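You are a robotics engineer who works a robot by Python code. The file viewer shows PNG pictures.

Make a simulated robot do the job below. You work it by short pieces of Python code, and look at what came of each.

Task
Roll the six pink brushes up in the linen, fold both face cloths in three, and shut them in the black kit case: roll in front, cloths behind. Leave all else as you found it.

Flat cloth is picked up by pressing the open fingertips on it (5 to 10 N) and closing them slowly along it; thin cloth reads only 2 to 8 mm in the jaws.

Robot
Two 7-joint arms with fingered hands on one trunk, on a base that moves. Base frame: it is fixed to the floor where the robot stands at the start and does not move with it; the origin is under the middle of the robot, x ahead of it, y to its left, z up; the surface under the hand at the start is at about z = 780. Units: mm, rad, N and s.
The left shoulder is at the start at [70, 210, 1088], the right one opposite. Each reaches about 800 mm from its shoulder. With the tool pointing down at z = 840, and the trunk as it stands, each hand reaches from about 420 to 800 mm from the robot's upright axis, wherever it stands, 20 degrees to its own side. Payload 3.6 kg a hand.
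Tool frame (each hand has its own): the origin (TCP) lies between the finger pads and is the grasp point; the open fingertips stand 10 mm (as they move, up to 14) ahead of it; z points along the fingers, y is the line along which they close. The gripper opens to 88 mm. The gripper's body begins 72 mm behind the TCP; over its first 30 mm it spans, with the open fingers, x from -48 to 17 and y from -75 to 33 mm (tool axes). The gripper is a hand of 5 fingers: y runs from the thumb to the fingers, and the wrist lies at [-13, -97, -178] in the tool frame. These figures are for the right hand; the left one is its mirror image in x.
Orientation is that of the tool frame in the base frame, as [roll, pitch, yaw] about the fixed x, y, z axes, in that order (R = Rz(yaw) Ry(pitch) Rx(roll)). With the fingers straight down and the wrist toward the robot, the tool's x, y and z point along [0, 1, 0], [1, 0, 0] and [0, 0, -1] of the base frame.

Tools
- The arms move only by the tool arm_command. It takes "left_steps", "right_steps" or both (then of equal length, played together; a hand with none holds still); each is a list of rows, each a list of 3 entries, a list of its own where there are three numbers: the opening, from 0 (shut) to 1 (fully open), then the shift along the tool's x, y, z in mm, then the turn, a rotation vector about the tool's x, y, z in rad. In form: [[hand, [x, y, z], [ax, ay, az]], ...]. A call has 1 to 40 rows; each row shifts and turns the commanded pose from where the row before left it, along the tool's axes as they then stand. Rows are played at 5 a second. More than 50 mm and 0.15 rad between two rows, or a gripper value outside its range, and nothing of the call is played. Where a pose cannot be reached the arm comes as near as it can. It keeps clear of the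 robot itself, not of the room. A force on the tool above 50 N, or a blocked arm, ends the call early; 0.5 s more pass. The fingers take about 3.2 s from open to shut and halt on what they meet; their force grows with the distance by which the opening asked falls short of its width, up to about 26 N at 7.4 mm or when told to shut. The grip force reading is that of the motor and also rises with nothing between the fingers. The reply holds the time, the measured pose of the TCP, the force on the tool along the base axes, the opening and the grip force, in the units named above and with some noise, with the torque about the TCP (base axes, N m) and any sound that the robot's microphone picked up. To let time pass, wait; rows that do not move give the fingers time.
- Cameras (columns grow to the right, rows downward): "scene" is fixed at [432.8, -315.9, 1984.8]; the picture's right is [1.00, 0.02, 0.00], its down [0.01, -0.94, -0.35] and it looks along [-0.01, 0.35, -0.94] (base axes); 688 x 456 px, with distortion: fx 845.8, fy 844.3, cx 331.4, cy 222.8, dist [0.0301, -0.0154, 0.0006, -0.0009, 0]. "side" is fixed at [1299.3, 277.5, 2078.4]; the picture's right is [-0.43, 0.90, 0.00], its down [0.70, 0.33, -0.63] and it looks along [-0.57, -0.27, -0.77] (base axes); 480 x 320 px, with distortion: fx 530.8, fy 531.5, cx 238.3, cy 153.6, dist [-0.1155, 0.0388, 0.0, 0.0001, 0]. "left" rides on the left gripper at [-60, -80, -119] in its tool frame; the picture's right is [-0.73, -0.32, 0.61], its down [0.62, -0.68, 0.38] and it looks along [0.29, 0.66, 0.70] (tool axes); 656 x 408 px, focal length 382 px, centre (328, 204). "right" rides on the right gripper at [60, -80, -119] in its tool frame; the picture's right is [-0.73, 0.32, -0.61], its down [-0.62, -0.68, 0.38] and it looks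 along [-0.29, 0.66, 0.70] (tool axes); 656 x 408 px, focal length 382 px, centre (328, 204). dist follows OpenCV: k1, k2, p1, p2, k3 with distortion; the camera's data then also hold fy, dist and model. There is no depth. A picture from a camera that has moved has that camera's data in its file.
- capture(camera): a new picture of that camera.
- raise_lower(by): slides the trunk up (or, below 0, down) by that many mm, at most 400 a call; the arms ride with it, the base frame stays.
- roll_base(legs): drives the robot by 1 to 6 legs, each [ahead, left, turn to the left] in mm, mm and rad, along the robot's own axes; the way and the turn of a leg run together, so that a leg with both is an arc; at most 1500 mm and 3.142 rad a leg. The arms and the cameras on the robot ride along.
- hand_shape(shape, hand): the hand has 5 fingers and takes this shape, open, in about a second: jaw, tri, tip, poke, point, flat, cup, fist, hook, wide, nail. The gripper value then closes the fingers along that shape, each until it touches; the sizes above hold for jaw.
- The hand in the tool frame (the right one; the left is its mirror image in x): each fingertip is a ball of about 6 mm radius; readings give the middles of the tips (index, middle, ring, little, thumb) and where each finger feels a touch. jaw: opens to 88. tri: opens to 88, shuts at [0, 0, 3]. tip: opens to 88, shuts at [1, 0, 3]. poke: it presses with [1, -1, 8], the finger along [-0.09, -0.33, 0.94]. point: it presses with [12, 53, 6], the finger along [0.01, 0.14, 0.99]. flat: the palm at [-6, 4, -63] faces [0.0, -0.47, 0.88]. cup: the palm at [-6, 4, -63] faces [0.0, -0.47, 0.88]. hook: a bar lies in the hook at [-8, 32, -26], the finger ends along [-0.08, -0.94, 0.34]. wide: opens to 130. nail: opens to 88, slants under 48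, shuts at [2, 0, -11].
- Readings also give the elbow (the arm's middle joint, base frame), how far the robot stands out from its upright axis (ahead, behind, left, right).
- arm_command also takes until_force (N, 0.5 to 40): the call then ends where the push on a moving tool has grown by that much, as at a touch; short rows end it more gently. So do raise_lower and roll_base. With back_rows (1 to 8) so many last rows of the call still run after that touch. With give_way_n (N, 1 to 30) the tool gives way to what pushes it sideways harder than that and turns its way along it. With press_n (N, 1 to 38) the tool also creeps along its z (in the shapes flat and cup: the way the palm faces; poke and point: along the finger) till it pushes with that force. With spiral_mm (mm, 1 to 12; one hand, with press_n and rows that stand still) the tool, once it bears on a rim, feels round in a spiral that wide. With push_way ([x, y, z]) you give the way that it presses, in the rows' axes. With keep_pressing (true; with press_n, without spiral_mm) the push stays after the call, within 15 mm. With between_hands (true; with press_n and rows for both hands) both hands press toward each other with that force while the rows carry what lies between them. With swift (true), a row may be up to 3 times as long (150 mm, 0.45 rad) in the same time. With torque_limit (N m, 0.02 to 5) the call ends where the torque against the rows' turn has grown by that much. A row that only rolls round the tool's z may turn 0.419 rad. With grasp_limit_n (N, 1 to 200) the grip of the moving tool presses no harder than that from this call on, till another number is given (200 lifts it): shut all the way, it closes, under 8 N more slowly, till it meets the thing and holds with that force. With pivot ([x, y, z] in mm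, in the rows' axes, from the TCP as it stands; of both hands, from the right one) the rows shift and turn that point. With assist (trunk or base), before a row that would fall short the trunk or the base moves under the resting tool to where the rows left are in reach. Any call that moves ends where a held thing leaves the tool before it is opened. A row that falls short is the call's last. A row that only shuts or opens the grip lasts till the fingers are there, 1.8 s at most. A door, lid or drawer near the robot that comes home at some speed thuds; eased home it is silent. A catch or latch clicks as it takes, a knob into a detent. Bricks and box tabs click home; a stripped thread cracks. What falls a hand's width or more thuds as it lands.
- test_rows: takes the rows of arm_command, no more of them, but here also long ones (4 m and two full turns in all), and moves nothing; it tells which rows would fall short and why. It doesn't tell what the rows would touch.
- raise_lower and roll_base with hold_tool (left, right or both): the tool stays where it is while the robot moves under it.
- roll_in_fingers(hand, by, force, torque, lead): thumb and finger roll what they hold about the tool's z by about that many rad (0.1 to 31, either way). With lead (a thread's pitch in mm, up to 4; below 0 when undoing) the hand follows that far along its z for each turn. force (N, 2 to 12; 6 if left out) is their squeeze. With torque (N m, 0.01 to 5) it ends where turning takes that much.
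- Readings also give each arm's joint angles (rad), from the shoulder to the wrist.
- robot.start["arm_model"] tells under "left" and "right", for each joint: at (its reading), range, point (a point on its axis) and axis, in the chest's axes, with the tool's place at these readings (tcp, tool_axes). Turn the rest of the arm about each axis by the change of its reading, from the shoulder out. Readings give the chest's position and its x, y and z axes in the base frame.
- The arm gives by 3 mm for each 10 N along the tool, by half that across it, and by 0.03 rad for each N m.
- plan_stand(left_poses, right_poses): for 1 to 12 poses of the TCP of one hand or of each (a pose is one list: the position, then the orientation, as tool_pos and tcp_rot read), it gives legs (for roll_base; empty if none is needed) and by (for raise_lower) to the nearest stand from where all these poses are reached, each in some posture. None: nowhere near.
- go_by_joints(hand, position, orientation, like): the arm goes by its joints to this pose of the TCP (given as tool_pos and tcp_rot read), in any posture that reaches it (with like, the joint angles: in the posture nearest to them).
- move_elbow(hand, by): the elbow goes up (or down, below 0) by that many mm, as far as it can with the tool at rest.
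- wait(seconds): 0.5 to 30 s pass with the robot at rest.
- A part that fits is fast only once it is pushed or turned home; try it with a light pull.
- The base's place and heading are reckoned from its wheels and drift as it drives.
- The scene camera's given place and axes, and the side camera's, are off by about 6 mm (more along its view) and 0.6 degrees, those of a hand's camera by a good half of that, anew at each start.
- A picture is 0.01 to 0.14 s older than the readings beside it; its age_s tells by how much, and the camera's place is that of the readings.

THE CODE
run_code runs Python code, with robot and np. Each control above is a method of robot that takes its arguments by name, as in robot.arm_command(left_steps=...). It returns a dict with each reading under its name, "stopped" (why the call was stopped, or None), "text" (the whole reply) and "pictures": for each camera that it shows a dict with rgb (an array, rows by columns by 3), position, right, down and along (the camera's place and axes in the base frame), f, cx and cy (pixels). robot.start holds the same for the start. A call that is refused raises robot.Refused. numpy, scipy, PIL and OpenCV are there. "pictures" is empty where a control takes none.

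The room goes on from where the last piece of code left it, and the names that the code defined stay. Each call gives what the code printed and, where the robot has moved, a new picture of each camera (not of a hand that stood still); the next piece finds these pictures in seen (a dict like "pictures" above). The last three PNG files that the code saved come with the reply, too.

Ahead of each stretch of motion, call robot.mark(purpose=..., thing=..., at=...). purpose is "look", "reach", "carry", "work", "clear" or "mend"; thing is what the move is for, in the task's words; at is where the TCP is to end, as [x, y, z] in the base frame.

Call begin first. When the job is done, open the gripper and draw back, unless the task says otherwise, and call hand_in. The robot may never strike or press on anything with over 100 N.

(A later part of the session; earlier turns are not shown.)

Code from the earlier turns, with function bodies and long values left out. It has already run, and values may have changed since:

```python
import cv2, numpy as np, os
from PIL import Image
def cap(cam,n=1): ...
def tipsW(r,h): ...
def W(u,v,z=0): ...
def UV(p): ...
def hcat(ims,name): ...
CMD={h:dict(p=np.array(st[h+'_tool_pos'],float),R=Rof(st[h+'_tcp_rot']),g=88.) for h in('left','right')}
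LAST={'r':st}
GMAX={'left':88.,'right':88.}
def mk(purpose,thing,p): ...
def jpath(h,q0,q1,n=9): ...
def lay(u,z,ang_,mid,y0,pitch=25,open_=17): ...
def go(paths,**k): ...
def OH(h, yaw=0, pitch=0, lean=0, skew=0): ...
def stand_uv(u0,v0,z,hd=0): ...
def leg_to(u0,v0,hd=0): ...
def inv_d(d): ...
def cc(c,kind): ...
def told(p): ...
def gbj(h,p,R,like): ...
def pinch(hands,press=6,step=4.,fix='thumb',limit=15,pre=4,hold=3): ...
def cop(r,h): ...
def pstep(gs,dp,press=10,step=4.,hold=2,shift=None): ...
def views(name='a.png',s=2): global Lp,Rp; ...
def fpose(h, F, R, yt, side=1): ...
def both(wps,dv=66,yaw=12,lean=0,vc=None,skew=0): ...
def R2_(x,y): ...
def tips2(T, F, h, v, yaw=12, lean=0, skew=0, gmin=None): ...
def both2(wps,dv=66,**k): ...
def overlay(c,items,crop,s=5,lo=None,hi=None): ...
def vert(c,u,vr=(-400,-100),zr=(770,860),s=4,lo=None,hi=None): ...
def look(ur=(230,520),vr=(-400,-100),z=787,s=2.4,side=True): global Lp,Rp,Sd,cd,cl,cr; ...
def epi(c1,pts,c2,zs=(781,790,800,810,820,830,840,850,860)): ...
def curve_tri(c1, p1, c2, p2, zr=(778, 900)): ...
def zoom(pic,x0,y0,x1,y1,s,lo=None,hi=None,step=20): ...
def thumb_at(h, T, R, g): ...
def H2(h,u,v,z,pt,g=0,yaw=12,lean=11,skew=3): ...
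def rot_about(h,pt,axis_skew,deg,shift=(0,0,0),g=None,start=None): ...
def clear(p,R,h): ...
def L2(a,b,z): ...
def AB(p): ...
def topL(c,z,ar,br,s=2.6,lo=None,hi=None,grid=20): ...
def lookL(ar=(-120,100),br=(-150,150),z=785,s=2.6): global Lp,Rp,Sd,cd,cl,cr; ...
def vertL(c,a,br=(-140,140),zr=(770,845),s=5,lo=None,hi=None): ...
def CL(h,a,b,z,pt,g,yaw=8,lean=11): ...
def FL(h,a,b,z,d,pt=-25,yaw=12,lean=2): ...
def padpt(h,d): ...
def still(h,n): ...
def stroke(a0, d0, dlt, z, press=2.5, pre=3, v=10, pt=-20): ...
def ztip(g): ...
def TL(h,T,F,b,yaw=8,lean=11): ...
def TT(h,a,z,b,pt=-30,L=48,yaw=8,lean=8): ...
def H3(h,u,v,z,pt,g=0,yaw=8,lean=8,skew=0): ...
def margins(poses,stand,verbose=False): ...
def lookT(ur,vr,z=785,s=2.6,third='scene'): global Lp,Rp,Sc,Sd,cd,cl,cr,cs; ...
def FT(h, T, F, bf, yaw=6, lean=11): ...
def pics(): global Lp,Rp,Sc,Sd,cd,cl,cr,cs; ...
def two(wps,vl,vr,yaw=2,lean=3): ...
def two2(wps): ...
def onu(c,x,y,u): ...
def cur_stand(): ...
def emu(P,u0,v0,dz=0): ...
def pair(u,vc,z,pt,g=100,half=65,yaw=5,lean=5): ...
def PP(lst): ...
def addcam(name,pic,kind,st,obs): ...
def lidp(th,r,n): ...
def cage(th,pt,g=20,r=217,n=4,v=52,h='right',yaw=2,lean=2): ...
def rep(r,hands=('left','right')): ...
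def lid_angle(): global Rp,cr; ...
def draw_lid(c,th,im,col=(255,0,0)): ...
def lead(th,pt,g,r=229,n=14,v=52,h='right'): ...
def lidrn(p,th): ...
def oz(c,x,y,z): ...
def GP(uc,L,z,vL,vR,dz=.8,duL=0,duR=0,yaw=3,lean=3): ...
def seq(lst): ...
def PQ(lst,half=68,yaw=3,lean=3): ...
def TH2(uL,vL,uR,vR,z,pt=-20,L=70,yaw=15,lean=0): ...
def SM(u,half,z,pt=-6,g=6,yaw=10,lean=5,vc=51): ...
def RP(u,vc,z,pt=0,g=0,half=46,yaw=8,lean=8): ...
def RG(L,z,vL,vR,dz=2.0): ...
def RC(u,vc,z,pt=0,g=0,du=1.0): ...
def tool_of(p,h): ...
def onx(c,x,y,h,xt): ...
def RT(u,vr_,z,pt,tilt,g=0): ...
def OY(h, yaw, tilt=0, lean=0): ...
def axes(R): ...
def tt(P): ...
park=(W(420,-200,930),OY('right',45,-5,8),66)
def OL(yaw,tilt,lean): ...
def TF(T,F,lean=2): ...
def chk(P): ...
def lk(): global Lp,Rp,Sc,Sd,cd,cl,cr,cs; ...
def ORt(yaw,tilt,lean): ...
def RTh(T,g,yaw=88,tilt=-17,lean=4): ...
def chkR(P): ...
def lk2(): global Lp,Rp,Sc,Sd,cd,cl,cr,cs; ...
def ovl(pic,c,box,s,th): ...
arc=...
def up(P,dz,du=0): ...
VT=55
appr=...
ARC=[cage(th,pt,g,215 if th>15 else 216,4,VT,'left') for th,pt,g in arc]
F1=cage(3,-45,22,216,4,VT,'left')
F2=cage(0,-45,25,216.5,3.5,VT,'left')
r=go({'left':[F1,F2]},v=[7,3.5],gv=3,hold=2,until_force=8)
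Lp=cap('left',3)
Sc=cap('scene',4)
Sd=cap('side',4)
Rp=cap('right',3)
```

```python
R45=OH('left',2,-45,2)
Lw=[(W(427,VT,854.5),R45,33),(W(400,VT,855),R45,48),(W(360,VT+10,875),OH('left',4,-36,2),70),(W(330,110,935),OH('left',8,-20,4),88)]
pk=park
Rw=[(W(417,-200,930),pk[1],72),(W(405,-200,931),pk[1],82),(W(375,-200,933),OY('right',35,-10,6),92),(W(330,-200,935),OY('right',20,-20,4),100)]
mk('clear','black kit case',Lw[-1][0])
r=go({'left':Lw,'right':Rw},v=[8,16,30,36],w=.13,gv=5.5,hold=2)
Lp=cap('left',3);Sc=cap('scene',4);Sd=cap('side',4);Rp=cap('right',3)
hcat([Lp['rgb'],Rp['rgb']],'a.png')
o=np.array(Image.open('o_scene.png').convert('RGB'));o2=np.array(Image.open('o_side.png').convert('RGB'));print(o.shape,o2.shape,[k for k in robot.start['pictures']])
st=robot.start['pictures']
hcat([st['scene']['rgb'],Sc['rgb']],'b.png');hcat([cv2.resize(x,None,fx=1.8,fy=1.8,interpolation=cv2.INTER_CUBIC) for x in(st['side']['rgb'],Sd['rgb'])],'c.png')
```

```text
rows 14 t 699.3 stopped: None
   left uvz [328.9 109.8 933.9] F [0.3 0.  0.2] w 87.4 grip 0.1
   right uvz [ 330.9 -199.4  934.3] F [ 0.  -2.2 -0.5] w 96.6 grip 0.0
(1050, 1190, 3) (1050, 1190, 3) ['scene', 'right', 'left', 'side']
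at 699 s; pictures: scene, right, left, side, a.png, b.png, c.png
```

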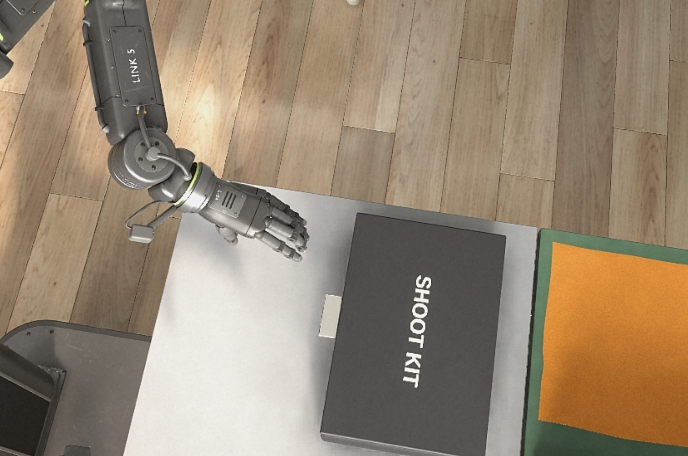

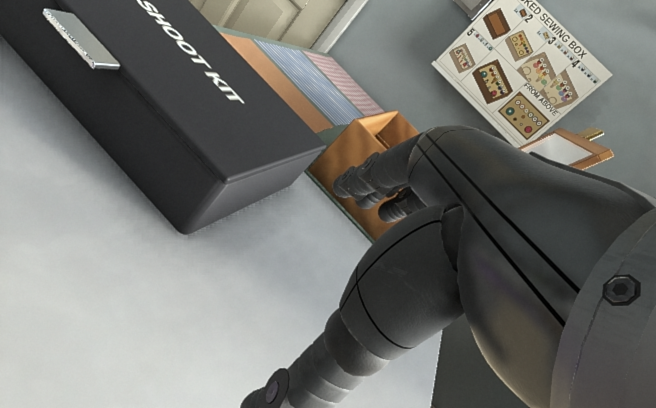

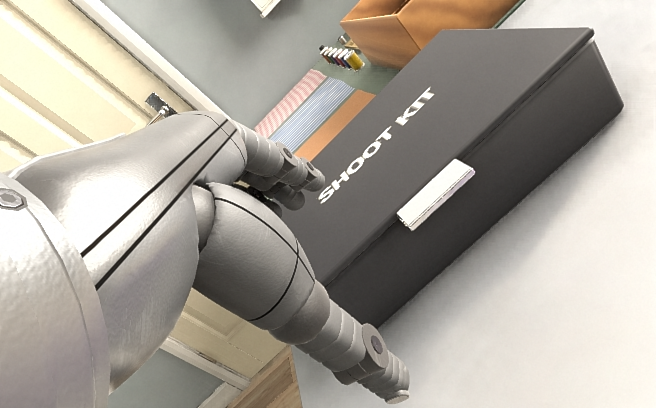

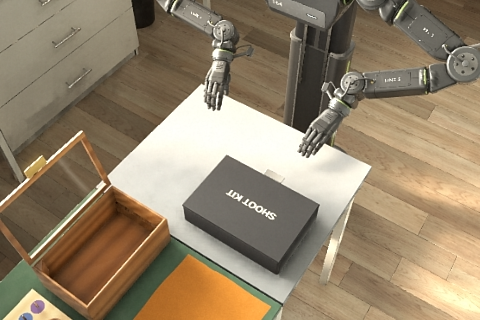

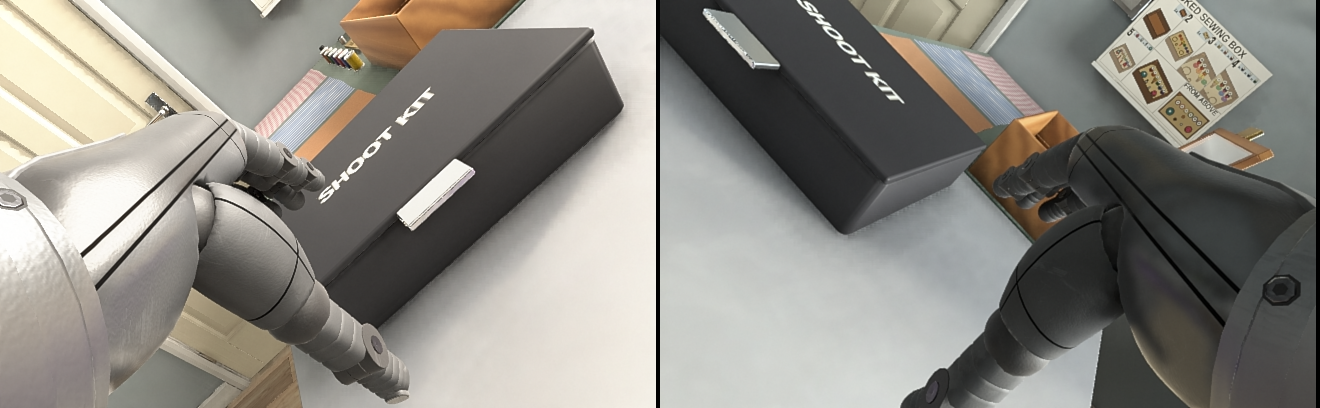

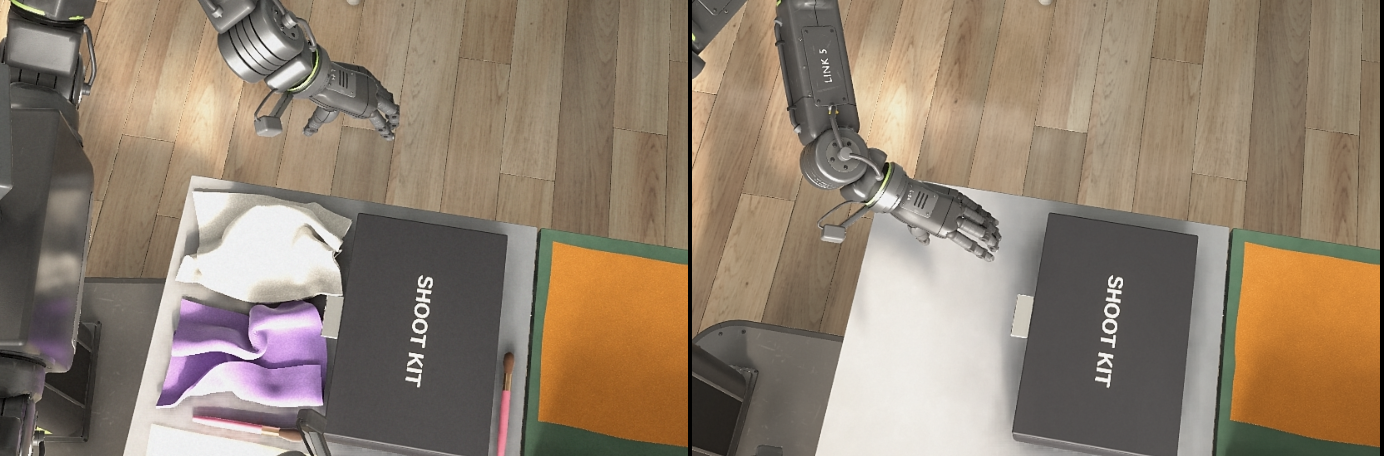

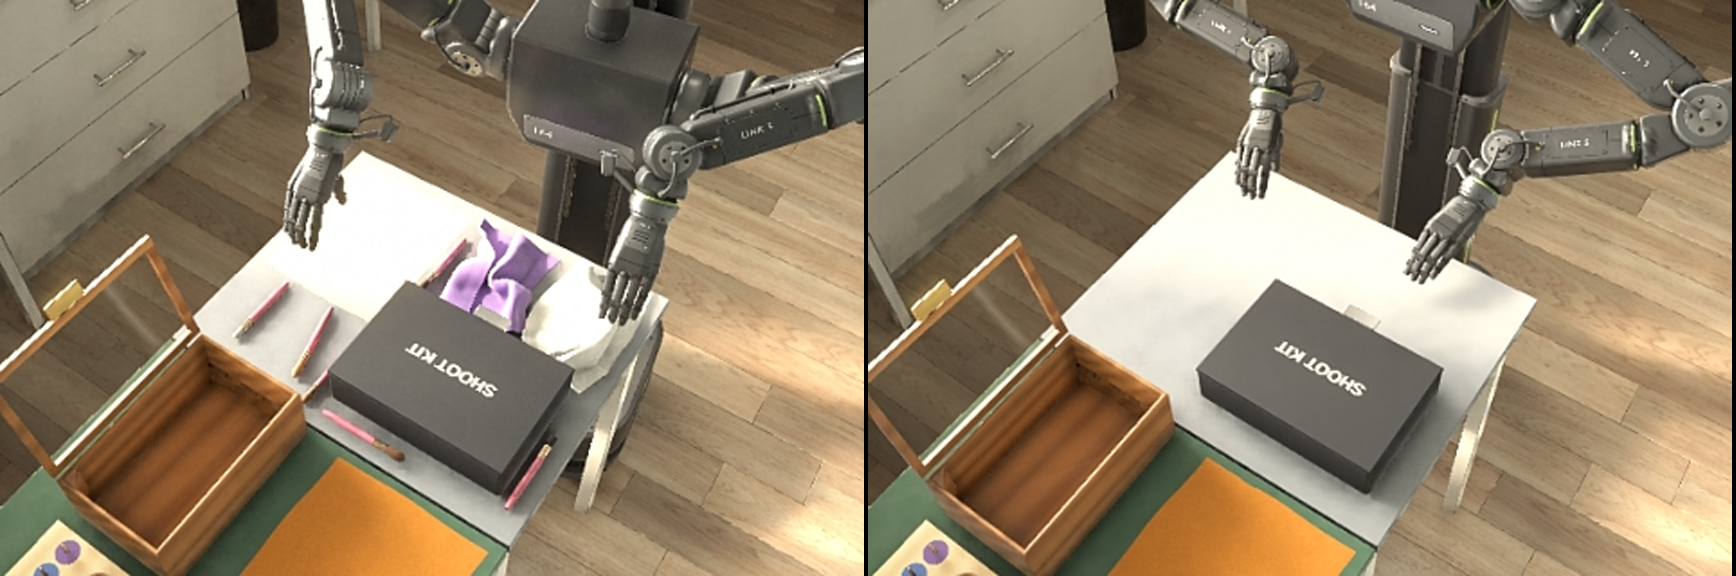

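Request:
hand_in()

```text
Handed in.
```

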